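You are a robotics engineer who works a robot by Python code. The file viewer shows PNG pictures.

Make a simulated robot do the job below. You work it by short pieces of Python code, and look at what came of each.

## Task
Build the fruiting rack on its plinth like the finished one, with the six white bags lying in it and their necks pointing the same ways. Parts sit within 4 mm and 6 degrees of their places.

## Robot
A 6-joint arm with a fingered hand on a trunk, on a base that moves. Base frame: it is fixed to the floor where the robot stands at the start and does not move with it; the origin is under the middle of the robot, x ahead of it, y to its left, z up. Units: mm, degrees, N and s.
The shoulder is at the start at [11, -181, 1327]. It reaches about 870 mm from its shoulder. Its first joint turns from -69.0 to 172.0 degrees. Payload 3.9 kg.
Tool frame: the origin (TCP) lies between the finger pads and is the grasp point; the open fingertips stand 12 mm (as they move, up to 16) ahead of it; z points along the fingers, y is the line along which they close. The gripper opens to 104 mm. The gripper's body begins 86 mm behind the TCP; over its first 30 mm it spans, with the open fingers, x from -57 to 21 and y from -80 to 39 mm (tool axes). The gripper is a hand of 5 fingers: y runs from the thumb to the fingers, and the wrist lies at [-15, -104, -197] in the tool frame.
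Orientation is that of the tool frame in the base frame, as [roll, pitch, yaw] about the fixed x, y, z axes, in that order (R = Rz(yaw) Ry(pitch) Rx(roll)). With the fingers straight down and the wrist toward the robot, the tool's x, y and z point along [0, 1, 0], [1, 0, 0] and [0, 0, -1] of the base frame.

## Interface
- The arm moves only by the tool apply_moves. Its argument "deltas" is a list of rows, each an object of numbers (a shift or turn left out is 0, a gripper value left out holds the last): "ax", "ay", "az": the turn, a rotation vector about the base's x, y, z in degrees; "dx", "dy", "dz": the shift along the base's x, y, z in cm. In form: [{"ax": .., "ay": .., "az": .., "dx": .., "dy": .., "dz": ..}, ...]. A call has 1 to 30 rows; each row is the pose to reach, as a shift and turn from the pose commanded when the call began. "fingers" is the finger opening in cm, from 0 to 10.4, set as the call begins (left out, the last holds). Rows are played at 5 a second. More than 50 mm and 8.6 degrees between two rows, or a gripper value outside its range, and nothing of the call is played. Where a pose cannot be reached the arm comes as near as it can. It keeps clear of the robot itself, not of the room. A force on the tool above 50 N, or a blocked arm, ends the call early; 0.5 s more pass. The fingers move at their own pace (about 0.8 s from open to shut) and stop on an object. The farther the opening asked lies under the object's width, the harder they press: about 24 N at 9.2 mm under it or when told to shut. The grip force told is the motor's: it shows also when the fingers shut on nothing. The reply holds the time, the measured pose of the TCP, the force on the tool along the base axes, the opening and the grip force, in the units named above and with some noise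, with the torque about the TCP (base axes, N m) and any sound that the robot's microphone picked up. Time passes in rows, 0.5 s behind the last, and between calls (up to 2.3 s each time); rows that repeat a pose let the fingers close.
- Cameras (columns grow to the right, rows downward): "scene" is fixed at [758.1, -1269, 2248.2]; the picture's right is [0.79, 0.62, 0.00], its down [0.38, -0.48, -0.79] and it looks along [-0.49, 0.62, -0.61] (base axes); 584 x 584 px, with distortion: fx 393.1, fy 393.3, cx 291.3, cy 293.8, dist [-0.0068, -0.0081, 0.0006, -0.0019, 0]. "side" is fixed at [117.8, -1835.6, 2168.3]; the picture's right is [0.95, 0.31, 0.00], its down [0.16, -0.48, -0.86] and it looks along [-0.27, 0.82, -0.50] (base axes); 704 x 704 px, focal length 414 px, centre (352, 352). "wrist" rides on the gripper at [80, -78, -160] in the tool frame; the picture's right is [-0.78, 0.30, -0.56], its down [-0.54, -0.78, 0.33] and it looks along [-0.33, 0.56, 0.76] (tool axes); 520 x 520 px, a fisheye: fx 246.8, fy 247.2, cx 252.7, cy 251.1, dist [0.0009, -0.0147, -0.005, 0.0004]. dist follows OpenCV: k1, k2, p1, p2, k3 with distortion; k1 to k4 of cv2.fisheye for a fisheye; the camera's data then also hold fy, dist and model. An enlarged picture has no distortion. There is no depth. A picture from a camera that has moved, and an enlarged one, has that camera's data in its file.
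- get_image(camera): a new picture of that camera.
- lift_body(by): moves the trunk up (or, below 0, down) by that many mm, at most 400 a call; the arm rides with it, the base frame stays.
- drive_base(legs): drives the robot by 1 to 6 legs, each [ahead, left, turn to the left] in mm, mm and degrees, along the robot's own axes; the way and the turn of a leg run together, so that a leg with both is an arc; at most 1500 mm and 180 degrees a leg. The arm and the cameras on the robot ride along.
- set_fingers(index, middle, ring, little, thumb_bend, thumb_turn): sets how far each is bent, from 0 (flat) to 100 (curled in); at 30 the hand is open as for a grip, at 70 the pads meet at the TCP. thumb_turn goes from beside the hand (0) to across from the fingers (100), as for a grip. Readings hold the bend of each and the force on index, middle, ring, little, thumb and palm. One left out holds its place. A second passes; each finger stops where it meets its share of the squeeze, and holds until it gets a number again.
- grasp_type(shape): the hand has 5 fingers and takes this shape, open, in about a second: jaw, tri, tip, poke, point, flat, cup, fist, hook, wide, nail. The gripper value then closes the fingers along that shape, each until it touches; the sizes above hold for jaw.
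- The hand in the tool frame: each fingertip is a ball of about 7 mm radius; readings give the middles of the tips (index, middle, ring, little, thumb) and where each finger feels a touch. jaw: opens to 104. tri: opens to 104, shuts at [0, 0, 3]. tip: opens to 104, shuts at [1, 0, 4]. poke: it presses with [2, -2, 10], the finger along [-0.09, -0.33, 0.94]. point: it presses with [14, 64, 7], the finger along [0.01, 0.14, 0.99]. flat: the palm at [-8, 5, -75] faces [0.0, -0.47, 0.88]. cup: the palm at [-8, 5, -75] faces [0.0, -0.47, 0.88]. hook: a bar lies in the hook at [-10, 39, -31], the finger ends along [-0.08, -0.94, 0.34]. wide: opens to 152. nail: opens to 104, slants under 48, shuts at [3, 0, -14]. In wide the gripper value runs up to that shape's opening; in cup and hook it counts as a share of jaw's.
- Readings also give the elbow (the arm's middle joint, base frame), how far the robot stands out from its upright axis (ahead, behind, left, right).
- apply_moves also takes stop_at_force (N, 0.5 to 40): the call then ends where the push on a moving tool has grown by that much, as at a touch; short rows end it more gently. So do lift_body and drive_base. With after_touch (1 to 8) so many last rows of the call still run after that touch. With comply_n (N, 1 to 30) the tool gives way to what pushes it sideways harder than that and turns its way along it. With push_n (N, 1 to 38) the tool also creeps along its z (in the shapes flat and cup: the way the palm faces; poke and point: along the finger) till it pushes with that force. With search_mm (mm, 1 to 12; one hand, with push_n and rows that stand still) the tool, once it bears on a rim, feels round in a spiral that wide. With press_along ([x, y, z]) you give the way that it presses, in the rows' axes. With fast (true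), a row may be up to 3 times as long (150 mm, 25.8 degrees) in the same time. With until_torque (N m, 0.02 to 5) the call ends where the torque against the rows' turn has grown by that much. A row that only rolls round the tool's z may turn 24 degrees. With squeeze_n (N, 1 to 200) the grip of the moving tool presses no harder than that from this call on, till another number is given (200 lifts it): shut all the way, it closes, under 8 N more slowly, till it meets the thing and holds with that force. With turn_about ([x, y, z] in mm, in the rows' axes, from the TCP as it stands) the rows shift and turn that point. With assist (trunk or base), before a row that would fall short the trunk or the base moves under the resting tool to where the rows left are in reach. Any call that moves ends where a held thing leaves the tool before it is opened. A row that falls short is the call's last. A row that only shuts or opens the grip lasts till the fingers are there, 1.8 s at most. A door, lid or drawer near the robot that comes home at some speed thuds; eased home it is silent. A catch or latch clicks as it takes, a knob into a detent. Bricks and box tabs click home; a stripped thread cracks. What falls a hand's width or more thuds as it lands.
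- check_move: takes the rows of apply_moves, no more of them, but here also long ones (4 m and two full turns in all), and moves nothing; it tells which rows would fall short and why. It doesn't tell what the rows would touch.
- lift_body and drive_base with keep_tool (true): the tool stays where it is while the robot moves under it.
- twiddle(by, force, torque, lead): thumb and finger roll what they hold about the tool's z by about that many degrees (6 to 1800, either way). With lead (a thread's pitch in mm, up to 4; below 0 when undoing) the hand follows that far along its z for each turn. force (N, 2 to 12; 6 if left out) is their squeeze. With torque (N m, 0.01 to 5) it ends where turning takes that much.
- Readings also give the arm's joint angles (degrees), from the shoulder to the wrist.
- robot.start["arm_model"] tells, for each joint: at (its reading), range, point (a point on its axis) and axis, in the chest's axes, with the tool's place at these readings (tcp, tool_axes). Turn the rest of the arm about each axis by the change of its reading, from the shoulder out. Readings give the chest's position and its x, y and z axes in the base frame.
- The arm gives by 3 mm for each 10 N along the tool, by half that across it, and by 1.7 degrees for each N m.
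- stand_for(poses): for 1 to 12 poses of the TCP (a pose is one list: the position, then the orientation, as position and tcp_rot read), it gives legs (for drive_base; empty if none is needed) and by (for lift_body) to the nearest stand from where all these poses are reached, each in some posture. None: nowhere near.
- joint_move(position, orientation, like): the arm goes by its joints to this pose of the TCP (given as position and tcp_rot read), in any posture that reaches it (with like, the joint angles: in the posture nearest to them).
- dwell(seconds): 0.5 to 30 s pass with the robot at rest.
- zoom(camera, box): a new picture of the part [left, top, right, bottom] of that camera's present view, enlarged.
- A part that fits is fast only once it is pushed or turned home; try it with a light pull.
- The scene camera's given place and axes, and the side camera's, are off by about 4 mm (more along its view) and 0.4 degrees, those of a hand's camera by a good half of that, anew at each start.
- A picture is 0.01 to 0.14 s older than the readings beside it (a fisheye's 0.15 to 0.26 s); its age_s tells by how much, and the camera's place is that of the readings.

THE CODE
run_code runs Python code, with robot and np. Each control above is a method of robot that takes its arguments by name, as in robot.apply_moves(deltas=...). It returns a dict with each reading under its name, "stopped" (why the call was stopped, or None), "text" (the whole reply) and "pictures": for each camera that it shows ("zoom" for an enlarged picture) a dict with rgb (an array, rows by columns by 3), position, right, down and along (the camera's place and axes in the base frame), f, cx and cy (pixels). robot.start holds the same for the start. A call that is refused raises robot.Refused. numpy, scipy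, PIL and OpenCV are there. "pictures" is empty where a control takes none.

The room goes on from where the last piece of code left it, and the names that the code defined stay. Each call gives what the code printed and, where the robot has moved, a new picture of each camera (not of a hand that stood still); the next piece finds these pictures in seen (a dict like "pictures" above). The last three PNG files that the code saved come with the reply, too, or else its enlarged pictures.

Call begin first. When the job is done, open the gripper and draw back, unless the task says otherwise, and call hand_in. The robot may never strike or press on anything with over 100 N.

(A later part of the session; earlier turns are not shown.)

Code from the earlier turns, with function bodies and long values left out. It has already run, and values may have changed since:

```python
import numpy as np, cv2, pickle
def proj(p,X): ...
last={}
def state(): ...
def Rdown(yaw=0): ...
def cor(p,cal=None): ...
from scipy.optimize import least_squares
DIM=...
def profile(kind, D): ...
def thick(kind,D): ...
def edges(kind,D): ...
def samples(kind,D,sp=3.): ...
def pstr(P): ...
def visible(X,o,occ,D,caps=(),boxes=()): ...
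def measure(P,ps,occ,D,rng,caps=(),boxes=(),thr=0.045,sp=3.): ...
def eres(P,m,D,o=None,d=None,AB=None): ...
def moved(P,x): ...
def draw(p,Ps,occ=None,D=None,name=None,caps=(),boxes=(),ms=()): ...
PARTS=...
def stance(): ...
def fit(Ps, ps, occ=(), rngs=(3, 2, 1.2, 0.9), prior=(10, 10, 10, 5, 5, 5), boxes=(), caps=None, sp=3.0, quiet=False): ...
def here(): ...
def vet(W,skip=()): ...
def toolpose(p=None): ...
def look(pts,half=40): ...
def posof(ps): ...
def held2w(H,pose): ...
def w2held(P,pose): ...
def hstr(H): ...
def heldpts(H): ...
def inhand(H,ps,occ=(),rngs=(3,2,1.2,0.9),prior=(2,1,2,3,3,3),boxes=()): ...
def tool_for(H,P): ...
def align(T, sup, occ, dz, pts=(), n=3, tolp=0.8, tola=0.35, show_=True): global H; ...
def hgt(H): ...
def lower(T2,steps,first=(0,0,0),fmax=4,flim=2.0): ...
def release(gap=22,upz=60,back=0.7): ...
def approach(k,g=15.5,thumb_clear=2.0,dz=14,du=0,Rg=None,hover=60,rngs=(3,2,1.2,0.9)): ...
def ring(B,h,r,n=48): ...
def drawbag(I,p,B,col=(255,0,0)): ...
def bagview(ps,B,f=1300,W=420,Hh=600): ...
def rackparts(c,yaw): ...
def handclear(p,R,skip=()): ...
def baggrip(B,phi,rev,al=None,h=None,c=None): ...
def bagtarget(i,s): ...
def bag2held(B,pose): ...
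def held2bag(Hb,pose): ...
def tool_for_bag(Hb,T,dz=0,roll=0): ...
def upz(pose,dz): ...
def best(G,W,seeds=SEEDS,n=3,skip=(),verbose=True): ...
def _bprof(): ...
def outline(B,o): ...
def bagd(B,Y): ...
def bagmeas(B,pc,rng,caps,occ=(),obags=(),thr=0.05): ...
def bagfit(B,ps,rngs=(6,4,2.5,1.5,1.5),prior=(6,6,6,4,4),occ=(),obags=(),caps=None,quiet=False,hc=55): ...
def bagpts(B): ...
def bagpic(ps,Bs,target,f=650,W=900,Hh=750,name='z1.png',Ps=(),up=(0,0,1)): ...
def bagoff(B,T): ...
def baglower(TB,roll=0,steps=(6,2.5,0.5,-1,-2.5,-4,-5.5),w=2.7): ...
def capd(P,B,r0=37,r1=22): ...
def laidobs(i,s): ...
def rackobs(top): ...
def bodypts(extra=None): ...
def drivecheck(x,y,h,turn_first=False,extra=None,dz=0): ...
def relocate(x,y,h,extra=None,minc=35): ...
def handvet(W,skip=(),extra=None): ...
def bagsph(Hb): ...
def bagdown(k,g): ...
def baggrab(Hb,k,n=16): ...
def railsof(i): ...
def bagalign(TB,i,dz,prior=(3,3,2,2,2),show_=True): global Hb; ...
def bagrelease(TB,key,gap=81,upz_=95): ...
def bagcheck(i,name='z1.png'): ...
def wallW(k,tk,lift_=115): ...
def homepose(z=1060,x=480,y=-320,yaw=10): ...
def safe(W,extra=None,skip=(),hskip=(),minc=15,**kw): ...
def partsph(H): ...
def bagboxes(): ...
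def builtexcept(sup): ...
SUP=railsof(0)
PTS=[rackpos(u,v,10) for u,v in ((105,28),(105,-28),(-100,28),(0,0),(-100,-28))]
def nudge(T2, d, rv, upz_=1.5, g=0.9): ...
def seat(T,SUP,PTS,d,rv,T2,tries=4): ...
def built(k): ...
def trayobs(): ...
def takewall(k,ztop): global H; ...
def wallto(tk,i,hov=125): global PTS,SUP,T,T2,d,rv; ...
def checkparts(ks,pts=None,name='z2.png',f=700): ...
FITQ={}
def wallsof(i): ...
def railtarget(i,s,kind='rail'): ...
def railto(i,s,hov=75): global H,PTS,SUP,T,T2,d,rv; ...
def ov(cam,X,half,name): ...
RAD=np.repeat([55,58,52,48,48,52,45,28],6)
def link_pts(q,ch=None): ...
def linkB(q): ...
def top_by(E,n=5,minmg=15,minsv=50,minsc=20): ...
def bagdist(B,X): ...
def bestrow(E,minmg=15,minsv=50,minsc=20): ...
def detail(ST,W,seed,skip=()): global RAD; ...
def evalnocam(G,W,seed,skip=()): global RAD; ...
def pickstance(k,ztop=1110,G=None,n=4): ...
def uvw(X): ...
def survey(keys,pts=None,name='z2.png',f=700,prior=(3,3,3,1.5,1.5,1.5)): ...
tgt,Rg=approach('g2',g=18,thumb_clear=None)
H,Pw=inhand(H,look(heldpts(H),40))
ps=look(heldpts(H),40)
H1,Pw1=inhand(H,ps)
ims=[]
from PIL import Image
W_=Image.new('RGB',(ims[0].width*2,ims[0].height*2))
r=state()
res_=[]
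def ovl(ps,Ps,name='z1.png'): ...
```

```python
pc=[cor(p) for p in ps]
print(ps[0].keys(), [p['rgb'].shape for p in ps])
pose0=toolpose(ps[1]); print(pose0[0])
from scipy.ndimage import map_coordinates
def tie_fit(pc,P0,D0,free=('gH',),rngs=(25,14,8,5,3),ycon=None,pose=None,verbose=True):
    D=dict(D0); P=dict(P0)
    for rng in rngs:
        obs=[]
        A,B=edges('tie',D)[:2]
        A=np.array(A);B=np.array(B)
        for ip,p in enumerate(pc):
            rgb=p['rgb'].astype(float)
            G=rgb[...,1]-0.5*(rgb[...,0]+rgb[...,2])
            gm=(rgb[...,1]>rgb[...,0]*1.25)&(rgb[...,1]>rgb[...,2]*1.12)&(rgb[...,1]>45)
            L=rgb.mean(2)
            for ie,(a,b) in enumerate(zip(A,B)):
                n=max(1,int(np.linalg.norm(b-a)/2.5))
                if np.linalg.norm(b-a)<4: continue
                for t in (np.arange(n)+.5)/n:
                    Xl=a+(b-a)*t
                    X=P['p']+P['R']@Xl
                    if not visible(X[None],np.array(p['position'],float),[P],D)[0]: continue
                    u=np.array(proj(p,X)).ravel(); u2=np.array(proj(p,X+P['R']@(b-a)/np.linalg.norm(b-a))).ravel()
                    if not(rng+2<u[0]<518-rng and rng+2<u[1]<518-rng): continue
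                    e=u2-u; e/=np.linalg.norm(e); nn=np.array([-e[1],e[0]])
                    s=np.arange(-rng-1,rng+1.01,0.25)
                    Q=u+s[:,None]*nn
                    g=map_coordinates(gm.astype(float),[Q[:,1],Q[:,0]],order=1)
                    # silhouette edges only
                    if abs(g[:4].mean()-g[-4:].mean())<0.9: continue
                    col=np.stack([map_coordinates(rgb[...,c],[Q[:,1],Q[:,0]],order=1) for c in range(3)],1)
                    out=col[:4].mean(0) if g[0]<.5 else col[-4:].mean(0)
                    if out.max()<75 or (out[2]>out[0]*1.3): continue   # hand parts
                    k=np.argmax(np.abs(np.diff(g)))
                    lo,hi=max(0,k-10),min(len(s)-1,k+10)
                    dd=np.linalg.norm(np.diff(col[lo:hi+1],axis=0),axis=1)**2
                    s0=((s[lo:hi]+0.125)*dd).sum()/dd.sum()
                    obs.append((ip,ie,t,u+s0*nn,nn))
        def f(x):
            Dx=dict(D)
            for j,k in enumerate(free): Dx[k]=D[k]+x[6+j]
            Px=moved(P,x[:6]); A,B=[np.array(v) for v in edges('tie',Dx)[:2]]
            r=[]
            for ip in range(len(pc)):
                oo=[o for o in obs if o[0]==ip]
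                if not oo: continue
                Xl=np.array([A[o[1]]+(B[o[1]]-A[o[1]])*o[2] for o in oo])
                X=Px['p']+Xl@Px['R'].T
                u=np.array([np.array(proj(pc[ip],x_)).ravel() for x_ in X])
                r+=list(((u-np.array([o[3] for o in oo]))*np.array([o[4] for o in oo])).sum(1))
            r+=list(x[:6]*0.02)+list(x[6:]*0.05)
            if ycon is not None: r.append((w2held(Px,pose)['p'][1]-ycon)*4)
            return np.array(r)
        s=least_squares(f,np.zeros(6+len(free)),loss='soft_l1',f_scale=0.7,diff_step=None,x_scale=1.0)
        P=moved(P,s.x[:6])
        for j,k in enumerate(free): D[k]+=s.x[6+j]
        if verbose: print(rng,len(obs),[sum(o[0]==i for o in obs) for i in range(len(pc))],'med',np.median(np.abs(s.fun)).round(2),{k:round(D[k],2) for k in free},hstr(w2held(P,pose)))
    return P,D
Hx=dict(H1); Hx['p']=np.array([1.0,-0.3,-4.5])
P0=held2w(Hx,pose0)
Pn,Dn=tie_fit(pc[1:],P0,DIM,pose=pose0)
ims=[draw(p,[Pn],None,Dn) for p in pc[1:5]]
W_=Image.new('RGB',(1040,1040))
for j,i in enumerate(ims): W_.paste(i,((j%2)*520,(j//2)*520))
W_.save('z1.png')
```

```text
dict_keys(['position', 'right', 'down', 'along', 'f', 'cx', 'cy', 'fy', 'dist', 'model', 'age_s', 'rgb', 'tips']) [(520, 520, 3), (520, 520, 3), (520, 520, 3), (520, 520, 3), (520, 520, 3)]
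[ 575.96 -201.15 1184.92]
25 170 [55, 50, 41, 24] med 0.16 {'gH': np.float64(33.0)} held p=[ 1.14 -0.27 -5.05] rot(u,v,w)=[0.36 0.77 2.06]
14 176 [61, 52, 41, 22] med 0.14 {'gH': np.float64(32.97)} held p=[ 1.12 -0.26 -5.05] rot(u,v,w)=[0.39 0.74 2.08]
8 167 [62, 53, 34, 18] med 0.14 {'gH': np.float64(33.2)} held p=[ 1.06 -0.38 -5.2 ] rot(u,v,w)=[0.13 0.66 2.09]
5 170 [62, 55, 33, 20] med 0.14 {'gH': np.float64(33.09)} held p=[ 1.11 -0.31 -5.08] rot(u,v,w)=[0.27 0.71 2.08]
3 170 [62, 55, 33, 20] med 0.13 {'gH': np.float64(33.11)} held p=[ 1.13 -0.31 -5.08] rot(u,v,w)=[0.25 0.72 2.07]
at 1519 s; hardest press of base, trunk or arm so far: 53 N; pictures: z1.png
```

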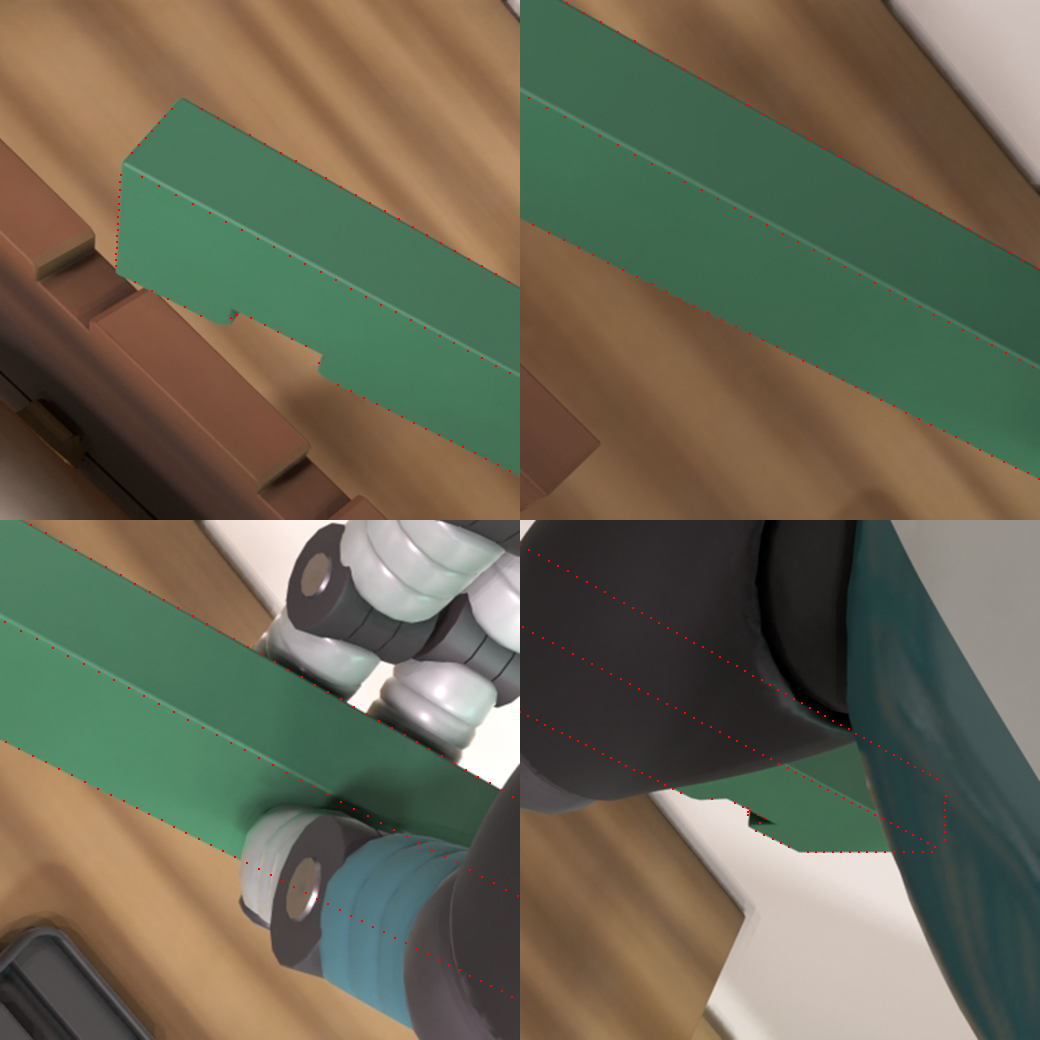

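```python
Hn=w2held(Pn,pose0)
for g in (34,33.5,33,32.5,32):
    DIM['gH']=g
    try: samples.cache_clear()
    except Exception: pass
    print('gH',g); H2,P2=inhand(Hn,ps)
DIM['gH']=34.0
for fr in (('gH','t'),()):
    Pq,Dq=tie_fit(pc[1:],Pn,DIM,free=fr,rngs=(5,3),pose=pose0)
```

```text
gH 34
fit n 192 inl 0.97 med 0.07 x [ 1.22 -2.1  -3.83  1.27  1.   -0.44] sd [0.37 0.44 0.96 0.21 0.53 0.24] 
    tie p=[ 576.48 -197.63 1186.17] yaw 116.74 pitch 1.57 roll 1.64
    held p=[ 2.37  1.73 -1.22] rot(u,v,w)=[1.5  1.74 1.63]
gH 33.5
fit n 192 inl 0.97 med 0.07 x [ 1.15 -1.94 -3.51  1.57  1.06 -0.47] sd [0.36 0.43 0.94 0.22 0.53 0.24] 
    tie p=[ 576.37 -197.76 1186.5 ] yaw 116.71 pitch 1.64 roll 1.94
    held p=[ 2.3   1.58 -1.55] rot(u,v,w)=[1.8  1.81 1.59]
gH 33
fit n 193 inl 0.96 med 0.07 x [ 1.08 -1.75 -3.15  1.87  1.14 -0.52] sd [0.37 0.42 0.93 0.22 0.53 0.25] 
    tie p=[ 576.24 -197.91 1186.86] yaw 116.67 pitch 1.72 roll 2.24
    held p=[ 2.22  1.39 -1.91] rot(u,v,w)=[2.1  1.89 1.54]
gH 32.5
fit n 193 inl 0.96 med 0.07 x [ 1.02 -1.61 -2.86  2.19  1.21 -0.56] sd [0.36 0.42 0.91 0.22 0.51 0.24] 
    tie p=[ 576.13 -198.02 1187.15] yaw 116.63 pitch 1.79 roll 2.56
    held p=[ 2.16  1.25 -2.21] rot(u,v,w)=[2.42 1.97 1.5 ]
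gH 32
fit n 194 inl 0.97 med 0.08 x [ 0.96 -1.44 -2.54  2.52  1.29 -0.62] sd [0.36 0.41 0.89 0.22 0.52 0.25] 
    tie p=[ 576.01 -198.14 1187.47] yaw 116.58 pitch 1.87 roll 2.88
    held p=[ 2.11  1.09 -2.52] rot(u,v,w)=[2.74 2.06 1.44]
5 168 [62, 54, 32, 20] med 0.11 {'gH': np.float64(33.98), 't': np.float64(11.38)} held p=[ 0.98 -0.6  -6.25] rot(u,v,w)=[0.46 0.61 2.13]
3 169 [61, 55, 33, 20] med 0.13 {'gH': np.float64(33.93), 't': np.float64(11.45)} held p=[ 1.   -0.57 -6.12] rot(u,v,w)=[0.4  0.62 2.12]
5 168 [62, 54, 32, 20] med 0.17 {} held p=[ 1.12 -0.59 -5.56] rot(u,v,w)=[-0.52  0.73  2.07]
3 170 [63, 55, 32, 20] med 0.15 {} held p=[ 1.07 -0.63 -5.62] rot(u,v,w)=[-0.56  0.69  2.08]
at 1519 s; hardest press of base, trunk or arm so far: 53 N; pictures: none, as the robot has not moved
```

```python
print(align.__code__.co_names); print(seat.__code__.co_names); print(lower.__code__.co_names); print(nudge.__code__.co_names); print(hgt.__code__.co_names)
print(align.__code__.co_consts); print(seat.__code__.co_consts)
_inhand0=inhand
DT=dict(DIM,t=11.45)
def inhand(H,ps,occ=(),rngs=(3,2,1.2,0.9),prior=(2,1,2,3,3,3),boxes=()):
    if H['kind']!='tie': return _inhand0(H,ps,occ,rngs,prior,boxes)
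    zs=[p for p in ps if not (p.get('model') and 'fish' in str(p.get('model')))]
    pose=toolpose(zs[0])
    P,_=tie_fit([cor(p) for p in zs],held2w(H,pose),DT,free=(),rngs=(22,10,5,3),pose=pose,ycon=-0.4,verbose=False)
    P,_=tie_fit([cor(p) for p in zs],P,DT,free=(),rngs=(3,),pose=pose,ycon=None,verbose=True)
    Hh=w2held(P,pose); print('   ',pstr(P))
    return Hh,P
print([p.get('model') for p in ps])
H,Pw=inhand(Hn,ps)
```

```text
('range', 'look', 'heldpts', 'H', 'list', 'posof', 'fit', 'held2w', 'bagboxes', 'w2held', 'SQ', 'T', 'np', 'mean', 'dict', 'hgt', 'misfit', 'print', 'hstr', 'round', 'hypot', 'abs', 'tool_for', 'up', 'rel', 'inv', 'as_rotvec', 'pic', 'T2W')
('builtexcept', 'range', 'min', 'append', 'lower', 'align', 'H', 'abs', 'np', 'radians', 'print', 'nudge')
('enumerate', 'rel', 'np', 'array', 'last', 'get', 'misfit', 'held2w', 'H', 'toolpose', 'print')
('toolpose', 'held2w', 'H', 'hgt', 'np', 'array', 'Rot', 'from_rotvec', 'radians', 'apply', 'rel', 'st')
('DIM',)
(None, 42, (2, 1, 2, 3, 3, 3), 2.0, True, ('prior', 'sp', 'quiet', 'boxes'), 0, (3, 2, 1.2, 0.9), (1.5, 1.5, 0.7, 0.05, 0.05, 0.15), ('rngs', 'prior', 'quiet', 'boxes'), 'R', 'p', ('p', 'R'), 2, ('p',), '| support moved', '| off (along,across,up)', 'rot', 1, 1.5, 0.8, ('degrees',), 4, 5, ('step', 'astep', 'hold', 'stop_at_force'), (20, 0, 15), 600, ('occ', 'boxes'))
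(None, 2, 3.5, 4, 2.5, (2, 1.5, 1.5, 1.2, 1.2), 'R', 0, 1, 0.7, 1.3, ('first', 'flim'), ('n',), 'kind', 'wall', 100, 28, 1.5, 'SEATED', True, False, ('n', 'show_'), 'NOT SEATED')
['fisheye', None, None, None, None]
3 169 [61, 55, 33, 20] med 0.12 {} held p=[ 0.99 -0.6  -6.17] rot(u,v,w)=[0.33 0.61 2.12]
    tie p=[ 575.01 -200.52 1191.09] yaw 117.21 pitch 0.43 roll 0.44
at 1519 s; hardest press of base, trunk or arm so far: 53 N; pictures: none, as the robot has not moved
```

```python
_fit0=fit
rr=_fit0([Pw],ps,quiet=True); print(type(rr), len(rr), type(rr[0]))
def fit(Ps,ps,*a,**kw):
    if len(Ps)==1 and Ps[0]['kind']=='tie' and HOLDTIE:
        zs=[p for p in ps if not p.get('model')][:4]
        pose=toolpose(zs[0]); pcs=[cor(p) for p in zs]
        P,_=tie_fit(pcs,Ps[0],DT,free=(),rngs=(20,9,5,3),pose=pose,ycon=-0.4,verbose=False)
        P,_=tie_fit(pcs,P,DT,free=(),rngs=(3,),pose=pose,ycon=None,verbose=True)
        return [P]
    return _fit0(Ps,ps,*a,**kw)
HOLDTIE=True
T=railtarget(3,-1,'tie'); tp=tool_for(H,T)
print(tp[0], tp[1].as_euler('xyz',degrees=True))
print(detail(stance(),[here(),upz(tp,75),upz(tp,20),tp],last['joint angles']))
vet([upz(tp,75),upz(tp,20),tp]); handvet([upz(tp,75),upz(tp,25)],extra=partsph(H))
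```

```text
<class 'list'> 1 <class 'dict'>
[ 434.8  -138.93 1103.53] [ 179.69   -0.62 -174.45]
[('upper', 172, 'W2a'), ('elbow', 999, 'table'), ('f0', 999, 'table'), ('f1', 999, 'table'), ('f2', 999, 'table'), ('br', 999, 'table'), ('wr', 999, 'table'), ('cam', 999, 'table')]
st [-118.  -89.   35.   22.] score 0.75 mg 23 cl 172 sv 37 self 166 [ 32.  54. 100.  48. -92.  16.] [ 15.  64. 110.  94. -83. -37.]
every row is in reach
hand clearance (7, 'W2b', 'held', [435.0, -139.0, 1129.0])
at 1519 s; hardest press of base, trunk or arm so far: 53 N; pictures: scene, wrist, side
```

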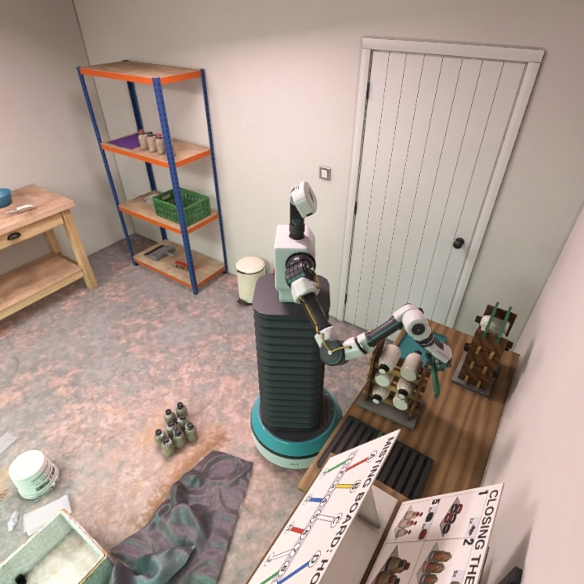

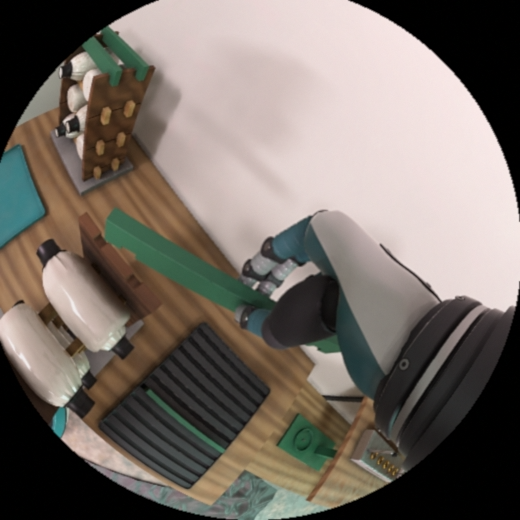

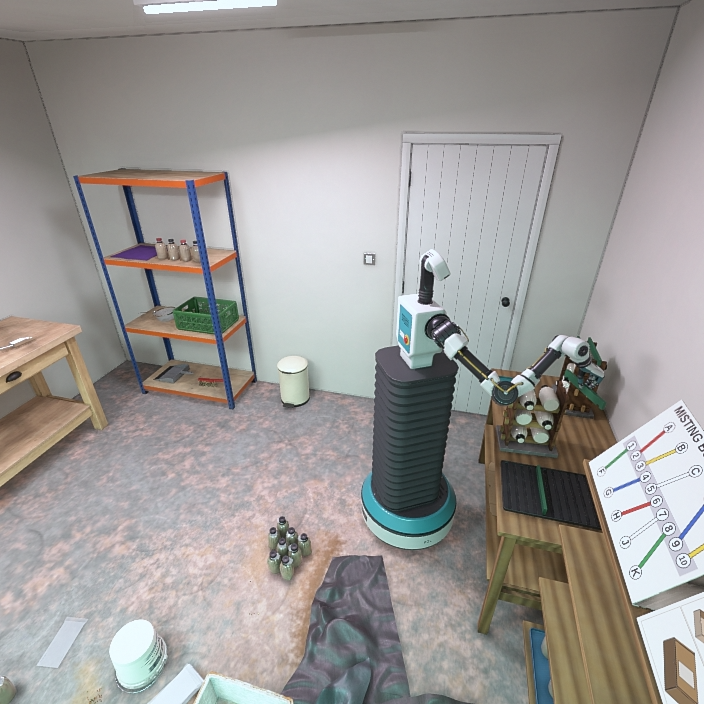

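```python
print(RAD if not hasattr(RAD,'shape') else RAD.shape)
railto(3,-1)
print(last['text'][:700])
```

```text
(48,)
st [-118.  -89.   35.   22.] score 0.75 mg 23 cl 172 sv 37 self 166 [ 32.  54. 100.  48. -92.  16.] [ 25.  66. 110.  99. -91. -32.]
every row is in reach
hand clearance (55, 'W2b', 'held', [444.0, -143.0, 1179.0])
 pos [ 432.5 -136.6 1178.7] rot [ 179.6   -0.4 -174.2] F [ 0.4 -0.6 -0.6] T [0.02, -0.05, 0.02] gap 6.6 ff 13.8 stop: None
3 154 [53, 52, 27, 22] med 0.05 {} held p=[ 0.58 -0.46 -6.06] rot(u,v,w)=[0.51 0.79 1.68]
0 held p=[ 0.68 -0.65 -6.06] rot(u,v,w)=[0.53 0.82 1.68] | support moved [-0.96 -0.58  0.89] | off (along,across,up) [-0.39 -2.08 74.77] rot [-0.01  0.48 -0.49]
3 159 [50, 54, 30, 25] med 0.07 {} held p=[ 0.5  -0.28 -5.84] rot(u,v,w)=[0.66 0.57 0.38]
1 held p=[ 0.47 -0.56 -6.07] rot(u,v,w)=[0.66 0.59 0.37] | support moved [-0.24 -0.27  0.02] | off (along,across,up) [ 0.26  0.42 35.19] rot [ 0.46 -0.32 -1.35]
3 164 [54, 54, 30, 26] med 0.05 {} held p=[ 0.54 -0.29 -5.83] rot(u,v,w)=[0.67 0.58 0.36]
0 held p=[ 0.5  -0.57 -6.06] rot(u,v,w)=[0.67 0.61 0.36] | support moved [-0.22 -0.32  0.05] | off (along,across,up) [ 0.31  0.39 35.06] rot [ 0.47 -0.32 -1.37]
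3 149 [42, 54, 32, 21] med 0.06 {} held p=[ 0.12 -0.6  -6.31] rot(u,v,w)=[0.6  0.57 0.36]
1 held p=[ 0.42 -0.63 -6.17] rot(u,v,w)=[0.64 0.57 0.39] | support moved [-0.88 -0.28  0.23] | off (along,across,up) [-1.12 -0.54 19.71] rot [ 0.07 -0.08  0.03]
3 148 [44, 52, 29, 23] med 0.07 {} held p=[ 1.09 -0.26 -6.19] rot(u,v,w)=[ 1.03  1.87 -1.1 ]
2 held p=[ 0.56 -0.33 -6.05] rot(u,v,w)=[ 1.01  1.86 -1.07] | support moved [-0.42 -0.73  0.61] | off (along,across,up) [-0.51 -0.53 18.94] rot [ 0.17  1.52 -1.42]
3 148 [44, 51, 32, 21] med 0.05 {} held p=[-0.24 -0.27 -6.35] rot(u,v,w)=[1.05 1.2  0.05]
3 held p=[ 0.04 -0.44 -6.21] rot(u,v,w)=[1.04 1.24 0.06] | support moved [-1.07 -0.4   0.47] | off (along,across,up) [-0.31 -0.06 19.91] rot [-0.25 -0.4   0.9 ]
clock: 1532.7
position: [432.8, -139.9, 1123.6]
tcp_rot: [178.7, -1.6, -171.3]
force: [-0.3, -0.1, -1.2]
mean force: [-0.03, 0.19, -0.37]
torque: [0.0, 0.04, -0.03]
finger_gap: 7.3
finger_force: 12.9
shape: tri
bend: [68.0, 68.0, 100.0, 100.0, 67.0, 100.0]
finger forces: [6.8, 5.8, 0.1, 0.1, 12.6, 0.0]
fingertips: [[7.9, 9.5, 3.7], [-8.9, 9.9, 3.4], [-25.1, -4.3, -66.2], [-37.6, -4.9, -70.6], [0.2, -12.3, 2.8]]
touch: [[8.0, 4.5, 4.1], [-9.0, 4.1, 2.3], -, -, [0.2, -6.5, 3.4]]
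joint angles: [20.8, 60.6, 0.0, 108.3, 95.3, -90.6, -37.5]
elbow: [231.8, -421.8, 1208.6]
trunk travel left (down, up): [-453.0, 4.0]
robot x, y, heading: [-117.6, -89.2, 35.3]
stands out: [490.0, 302.0, 284.0, 549.0]
at 1533 s; hardest press of base, trunk or arm so far: 53 N; pictures: scene, wrist, side, z1.png
```

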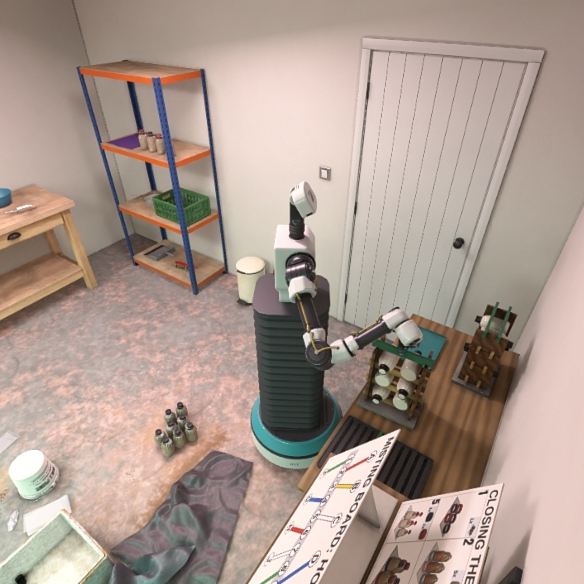

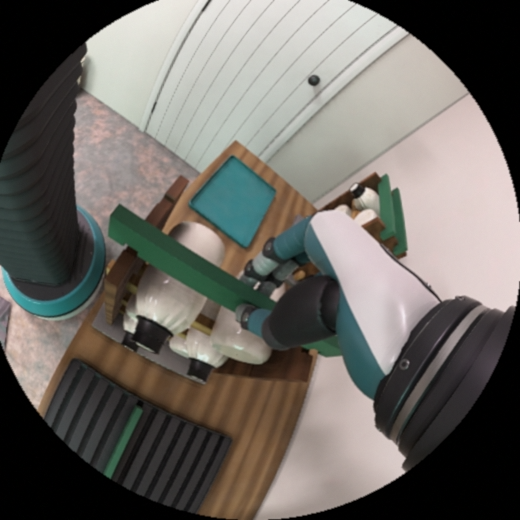

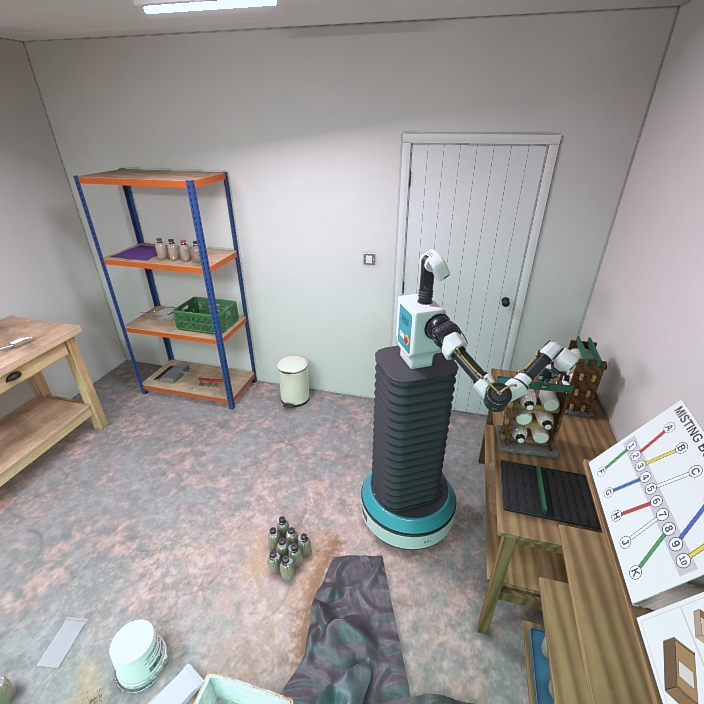

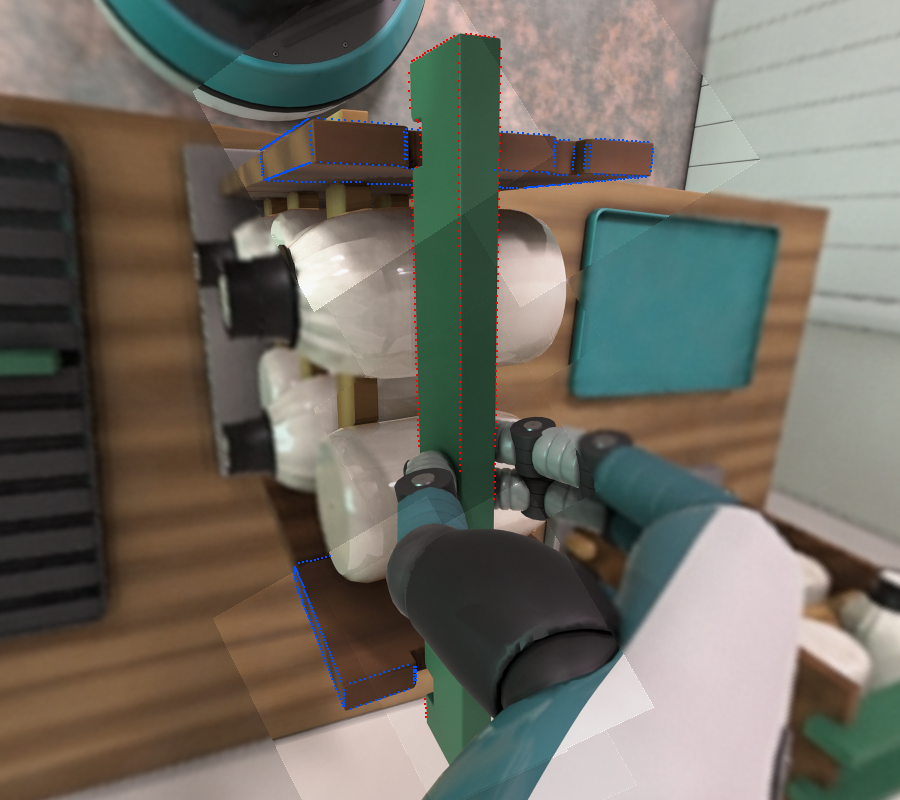

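```python
for k in range(3):
    d,rv,T2=align(T,SUP,builtexcept(SUP),19,pts=PTS,n=4,show_=False)
    if np.hypot(d[0],d[1])<1.3 and abs(rv[2])<0.5 and abs(rv[1])<0.7: break
print(d,rv)
if np.hypot(d[0],d[1])<1.3 and abs(rv[2])<0.6:
    ok,d,rv,T2=seat(T,SUP,PTS,d,rv,T2)
    print(ok,d,rv)
```

```text
3 148 [42, 52, 32, 22] med 0.08 {} held p=[-0.23 -0.22 -6.32] rot(u,v,w)=[1.07 1.2  0.04]
0 held p=[ 0.05 -0.41 -6.18] rot(u,v,w)=[1.06 1.24 0.06] | support moved [-1.07 -0.48  0.5 ] | off (along,across,up) [-0.3  -0.1  19.85] rot [-0.22 -0.4   0.89]
3 145 [44, 52, 29, 20] med 0.05 {} held p=[ 0.05 -0.01 -5.93] rot(u,v,w)=[0.98 1.3  0.01]
1 held p=[ 0.11 -0.4  -6.14] rot(u,v,w)=[1.02 1.25 0.05] | support moved [ 0.16 -0.78  0.28] | off (along,across,up) [ 0.21  0.22 19.13] rot [ 0.31 -0.22 -0.27]
[ 0.21  0.22 19.13] [ 0.31 -0.22 -0.27]
off [ 0.86  0.34 15.83] F [-0.13 -0.07 -0.53] T [0.0, -0.01, -0.01] [6.8, 5.8, 12.5] 
off [ 0.75  0.33 11.17] F [ 0.14  0.23 -0.6 ] T [0.0, 0.0, -0.02] [6.3, 6.2, 12.4] 
off [1.45 0.17 6.75] F [-0.03 -0.04 -0.54] T [0.02, 0.01, 0.0] [6.2, 6.3, 12.3] 
off [ 0.64 -0.23  4.39] F [-0.05 -0.01 -0.38] T [-0.01, -0.02, -0.03] [7.2, 5.6, 12.8] 
off [-0.15 -0.21  0.96] F [-0.06  0.3  -0.4 ] T [0.0, -0.02, 0.0] [7.3, 5.6, 12.7] 
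off [ 0.83 -0.61  0.33] F [ 0.12 -0.11 -0.39] T [-0.03, 0.01, -0.02] [7.1, 5.5, 12.9] 
off [ 0.69  0.8  -0.9 ] F [0.23 0.27 2.2 ] T [-0.01, 0.0, 0.0] [7.4, 5.9, 13.0] 
3 112 [35, 38, 32, 7] med 0.05 {} held p=[ 0.52 -0.76 -6.33] rot(u,v,w)=[0.73 1.52 0.47]
0 held p=[ 0.47 -0.66 -6.66] rot(u,v,w)=[0.71 1.53 0.49] | support moved [-0.55 -1.78 -0.27] | off (along,across,up) [0.21 0.11 0.18] rot [-0.05  0.13  0.11]
SEATED
True [0.21 0.11 0.18] [-0.05  0.13  0.11]
at 1546 s; hardest press of base, trunk or arm so far: 53 N; pictures: scene, wrist, side, z1.png
```

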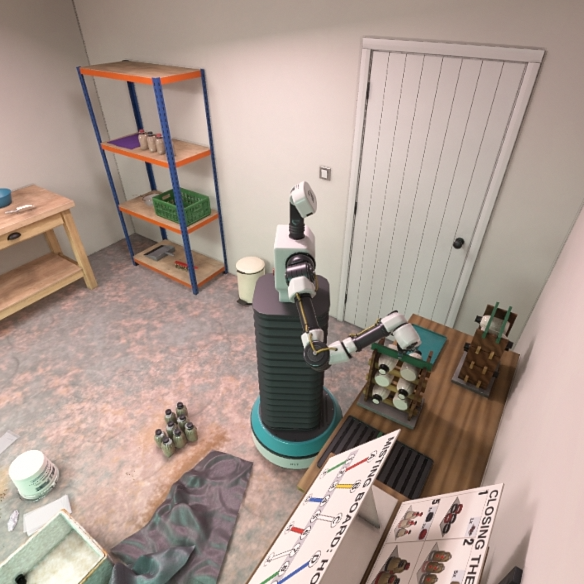

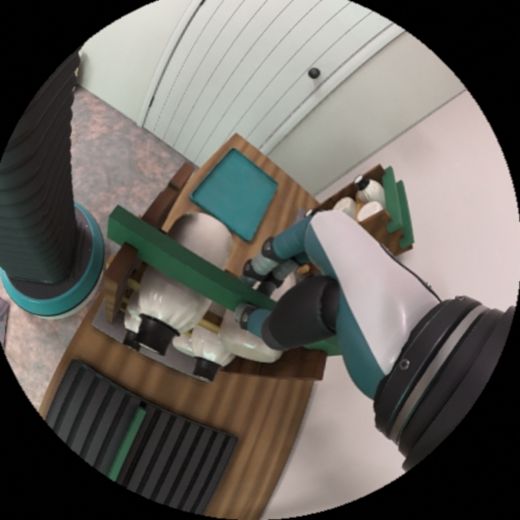

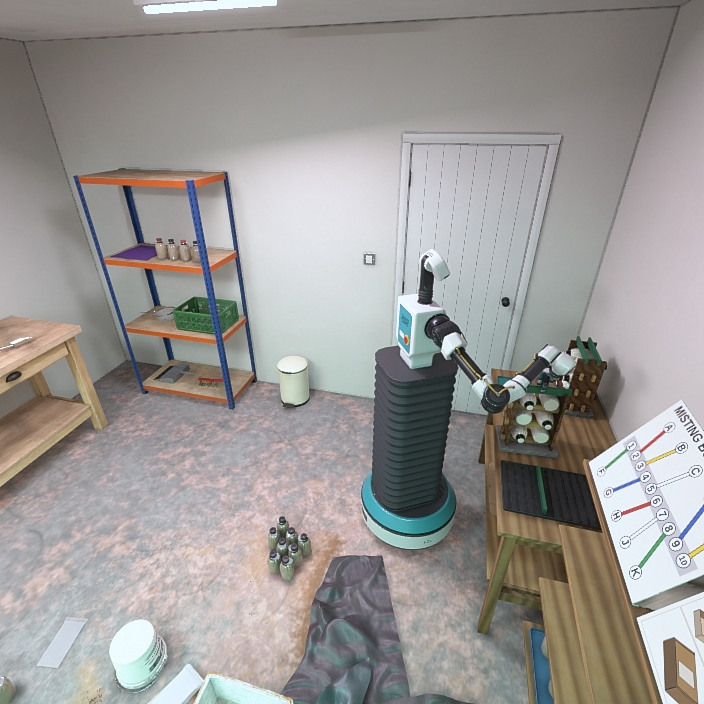

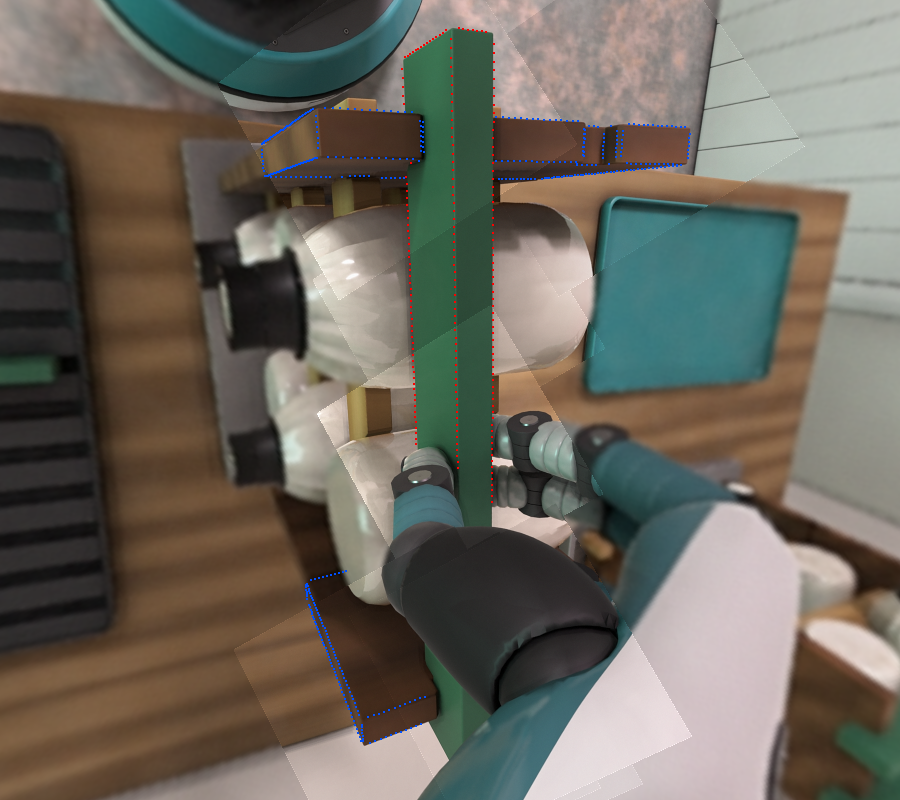

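```python
release(22,85); built('Ta'); HOLDTIE=False
checkparts(['Ta','W2a','W2b'])
print(here()[0], stance())
```

```text
open p [ 432.69 -139.04 1103.48] F [0.22 0.17 0.06] T [0.0, 0.03, 0.03] ff [0.0, 0.0, 0.1, 0.0, 0.0, 0.1] gap 23.3 tips [[7.8, 18.0, 3.4], [-8.5, 18.0, 1.9], [-0.3, -19.7, 3.2]] 
Ta off [ 3.   -0.89 -3.12] [ 0.67  0.94 -0.04]
W2a off [-0.31  1.73 -0.04] [0.03 0.25 0.19]
W2b off [-0.38  0.84 -0.46] [-0.17 -0.12  0.19]
[ 432.3 -140.3 1188.7] [-117.6  -89.2   35.3   22.6]
at 1553 s; hardest press of base, trunk or arm so far: 53 N; pictures: scene, wrist, side, z2.png
```

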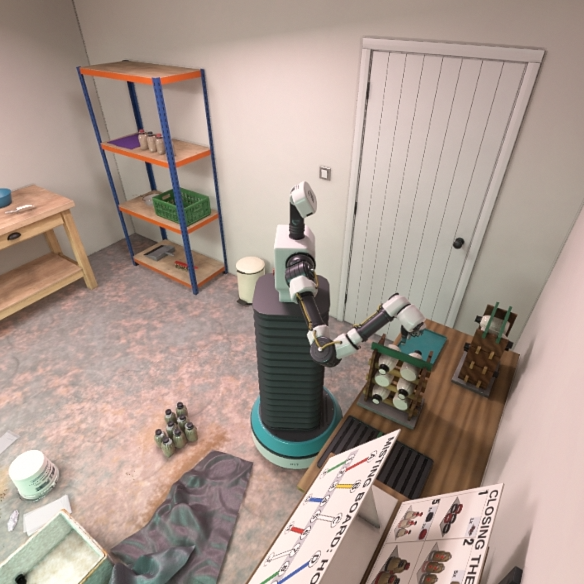

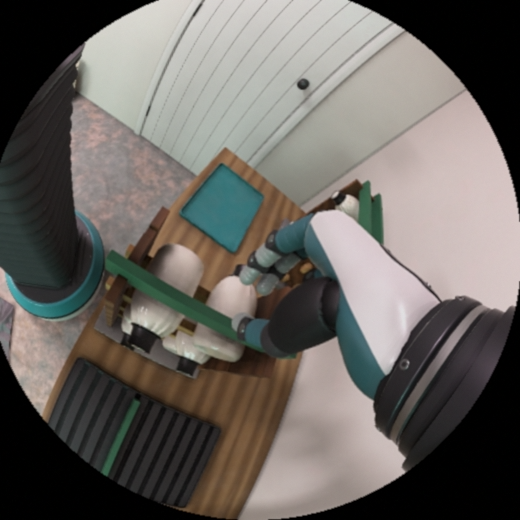

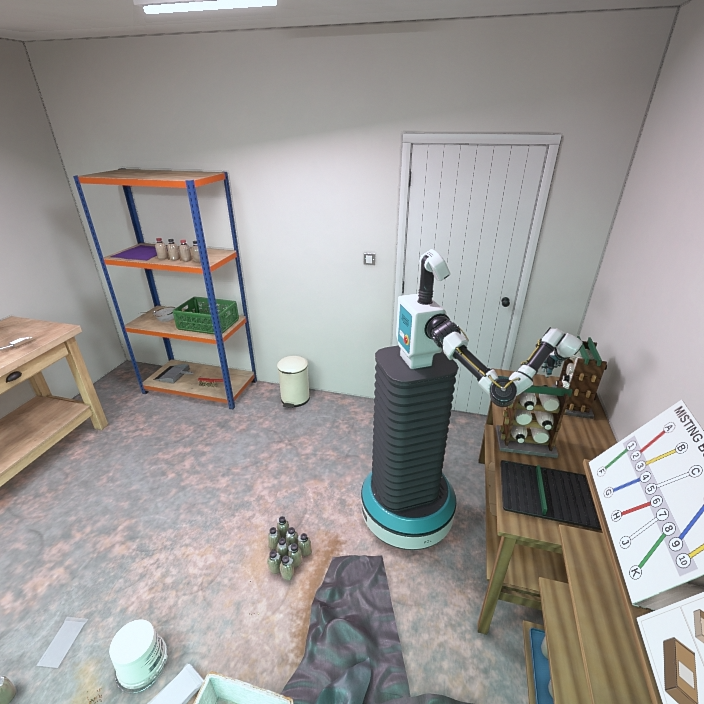

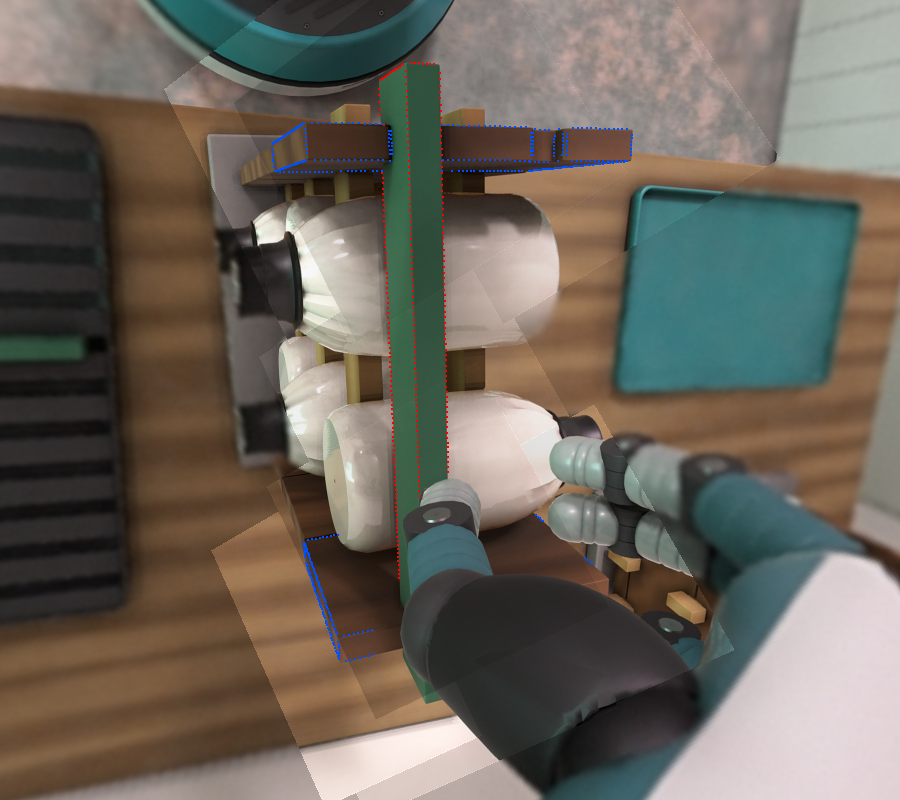

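```python
print(pstr(PARTS['g1']), 'g2' in PARTS, list(PARTS.keys()))
_=safe([(np.array([560,-200,1190.]),Rdown(25))],step=35)
relocate(-120,-90,15)
print(here()[0], here()[1].as_euler('xyz',degrees=True), stance())
g=PARTS['g1']['p']
W=[(np.array([g[0],g[1],1150.]),Rdown(3)),(np.array([g[0],g[1],880.]),Rdown(3)),(np.array([g[0],g[1],790.]),Rdown(3))]
vet(W); handvet(W[:2])
```

```text
tie p=[ 481.7  -415.47  795.05] yaw 93.39 pitch 0.34 roll 0.25 False ['sillL', 'sillR', 'plinth', 'R0a', 'R0b', 'W0b', 'W0a', 'R1a', 'R1b', 'W1b', 'W1a', 'g1', 'R2a', 'R2b', 'W2b', 'W2a', 'Ta']
st [-118.  -89.   35.   23.] score 0.61 mg 21 cl 194 sv 31 self 168 [ 28.  65. 109. 101. -94. -32.] [ 28.  57. 105.  51. -91.  21.]
every row is in reach
hand clearance (68, 'Ta', 10, [441.0, -144.0, 1189.0])
 pos [ 561.4 -199.8 1189.6] rot [-180.     0.4  115.2] F [ 0.5 -0.5 -0.7] T [0.01, 0.0, -0.03] gap 23.3 ff 0.0 stop: None
drive clearance (88, 'Ta') True tool ends at [ 478.46 -429.3  1189.6 ]
drive [-115.9, -92.1, 14.7] pos [ 481.1 -430.8 1188.3] rot [179.9   0.1  94.6] F [ 0.  -0.2 -0.2] T [-0.01, -0.02, -0.05] gap 23.3 ff 0.0 stop: None
[ 481.1 -430.8 1188.3] [179.9   0.1  94.6] [-115.9  -92.1   14.7   23. ]
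st [-116.  -92.   15.   23.] score 1.06 mg 24 cl 255 sv 53 self 79 [ 29.  56. 104.  50. -91.  20.] [ 15.  25.  61.  26. -42.  -1.]
every row is in reach
hand clearance (72, 'tray', 0, [482.0, -415.0, 880.0])
at 1557 s; hardest press of base, trunk or arm so far: 53 N; pictures: scene, wrist, side
```

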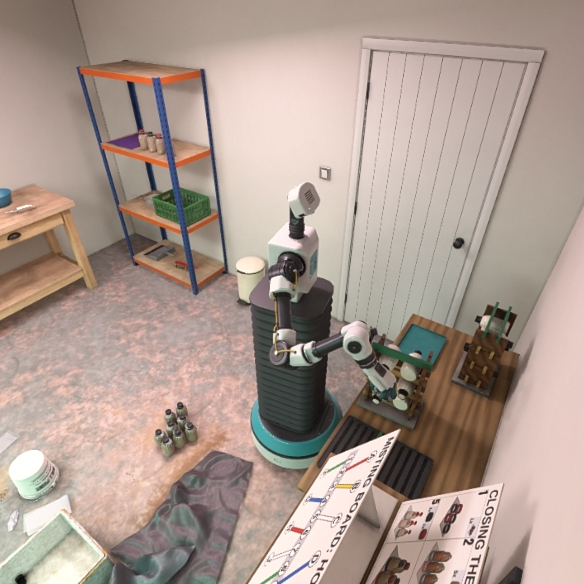

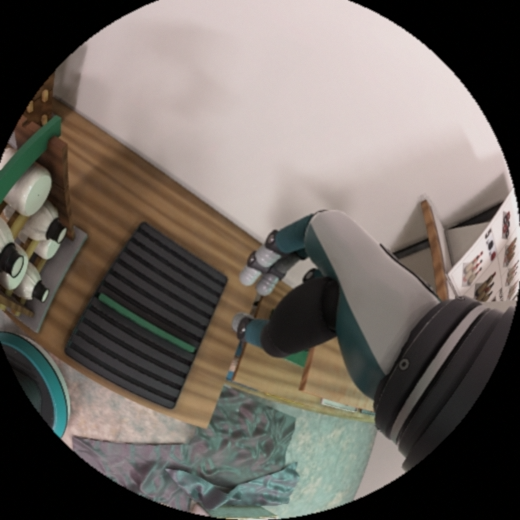

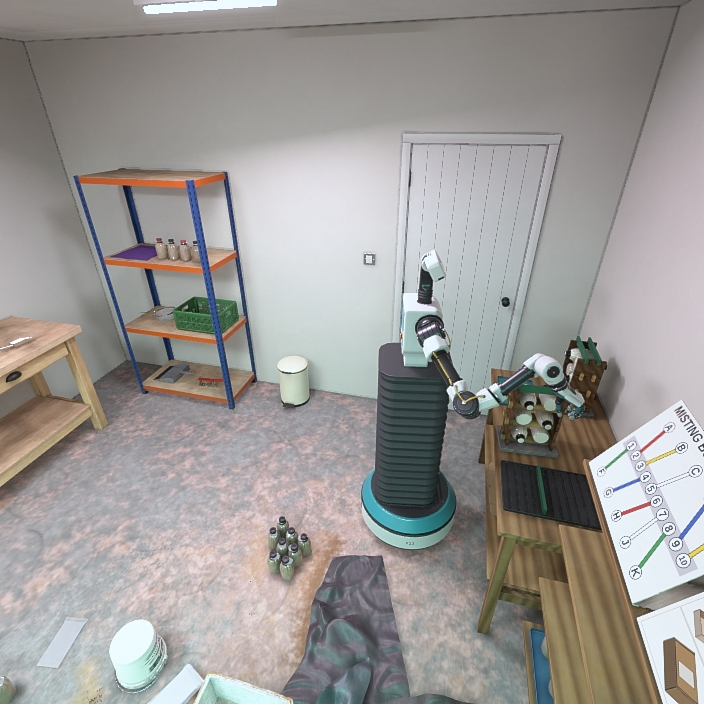

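```python
_=safe(W[:2],step=35)
r_=approach('g1',g=18,thumb_clear=None)
print(r_ if r_ is None else [np.round(x,1) if isinstance(x,np.ndarray) else type(x) for x in r_]); print(tgt, here()[0])
```

```text
st [-116.  -92.   15.   23.] score 1.06 mg 24 cl 293 sv 53 self 98 [ 29.  56. 104.  50. -91.  20.] [ 11.  32.  81.  27. -56.   8.]
every row is in reach
hand clearance (72, 'tray', 0, [482.0, -415.0, 880.0])
 pos [ 479.3 -415.3  880. ] rot [-179.9    0.2   92.9] F [ 0.9 -1.   0. ] T [0.0, 0.02, 0.02] gap 23.3 ff 0.0 stop: None
 pos [ 478.6 -414.2  820.7] rot [-179.8    0.1   93.4] F [ 1.3  0.2 -0.1] T [0.0, -0.02, -0.02] gap 23.3 ff 0.0 stop: None
real gap 18.0 [[8.1, 15.2, 3.1], [-8.9, 15.6, 3.6], [0.0, -16.8, 3.1]]
fit n 104 inl 0.97 med 0.02 x [ 0.61  0.03 -0.07 -0.04 -0.01 -0.06] sd [0.25 0.19 0.46 0.28 0.25 0.11] 
    tie p=[ 481.64 -414.87  794.97] yaw 93.33 pitch 0.33 roll 0.21
servo 1 at [ 482.74 -415.35  809.1 ] err [-0.3   0.53 -0.12] [ 0.08 -0.19 -0.02] F [0.3, 0.2, -0.8]
[array([ 482.4, -414.8,  795. ]), <class 'scipy.spatial.transform._rotation.Rotation'>]
[ 547.1  -412.38  795.92] [ 483.4 -415.3  809.7]
at 1565 s; hardest press of base, trunk or arm so far: 53 N; pictures: scene, wrist, side, z1.png
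```

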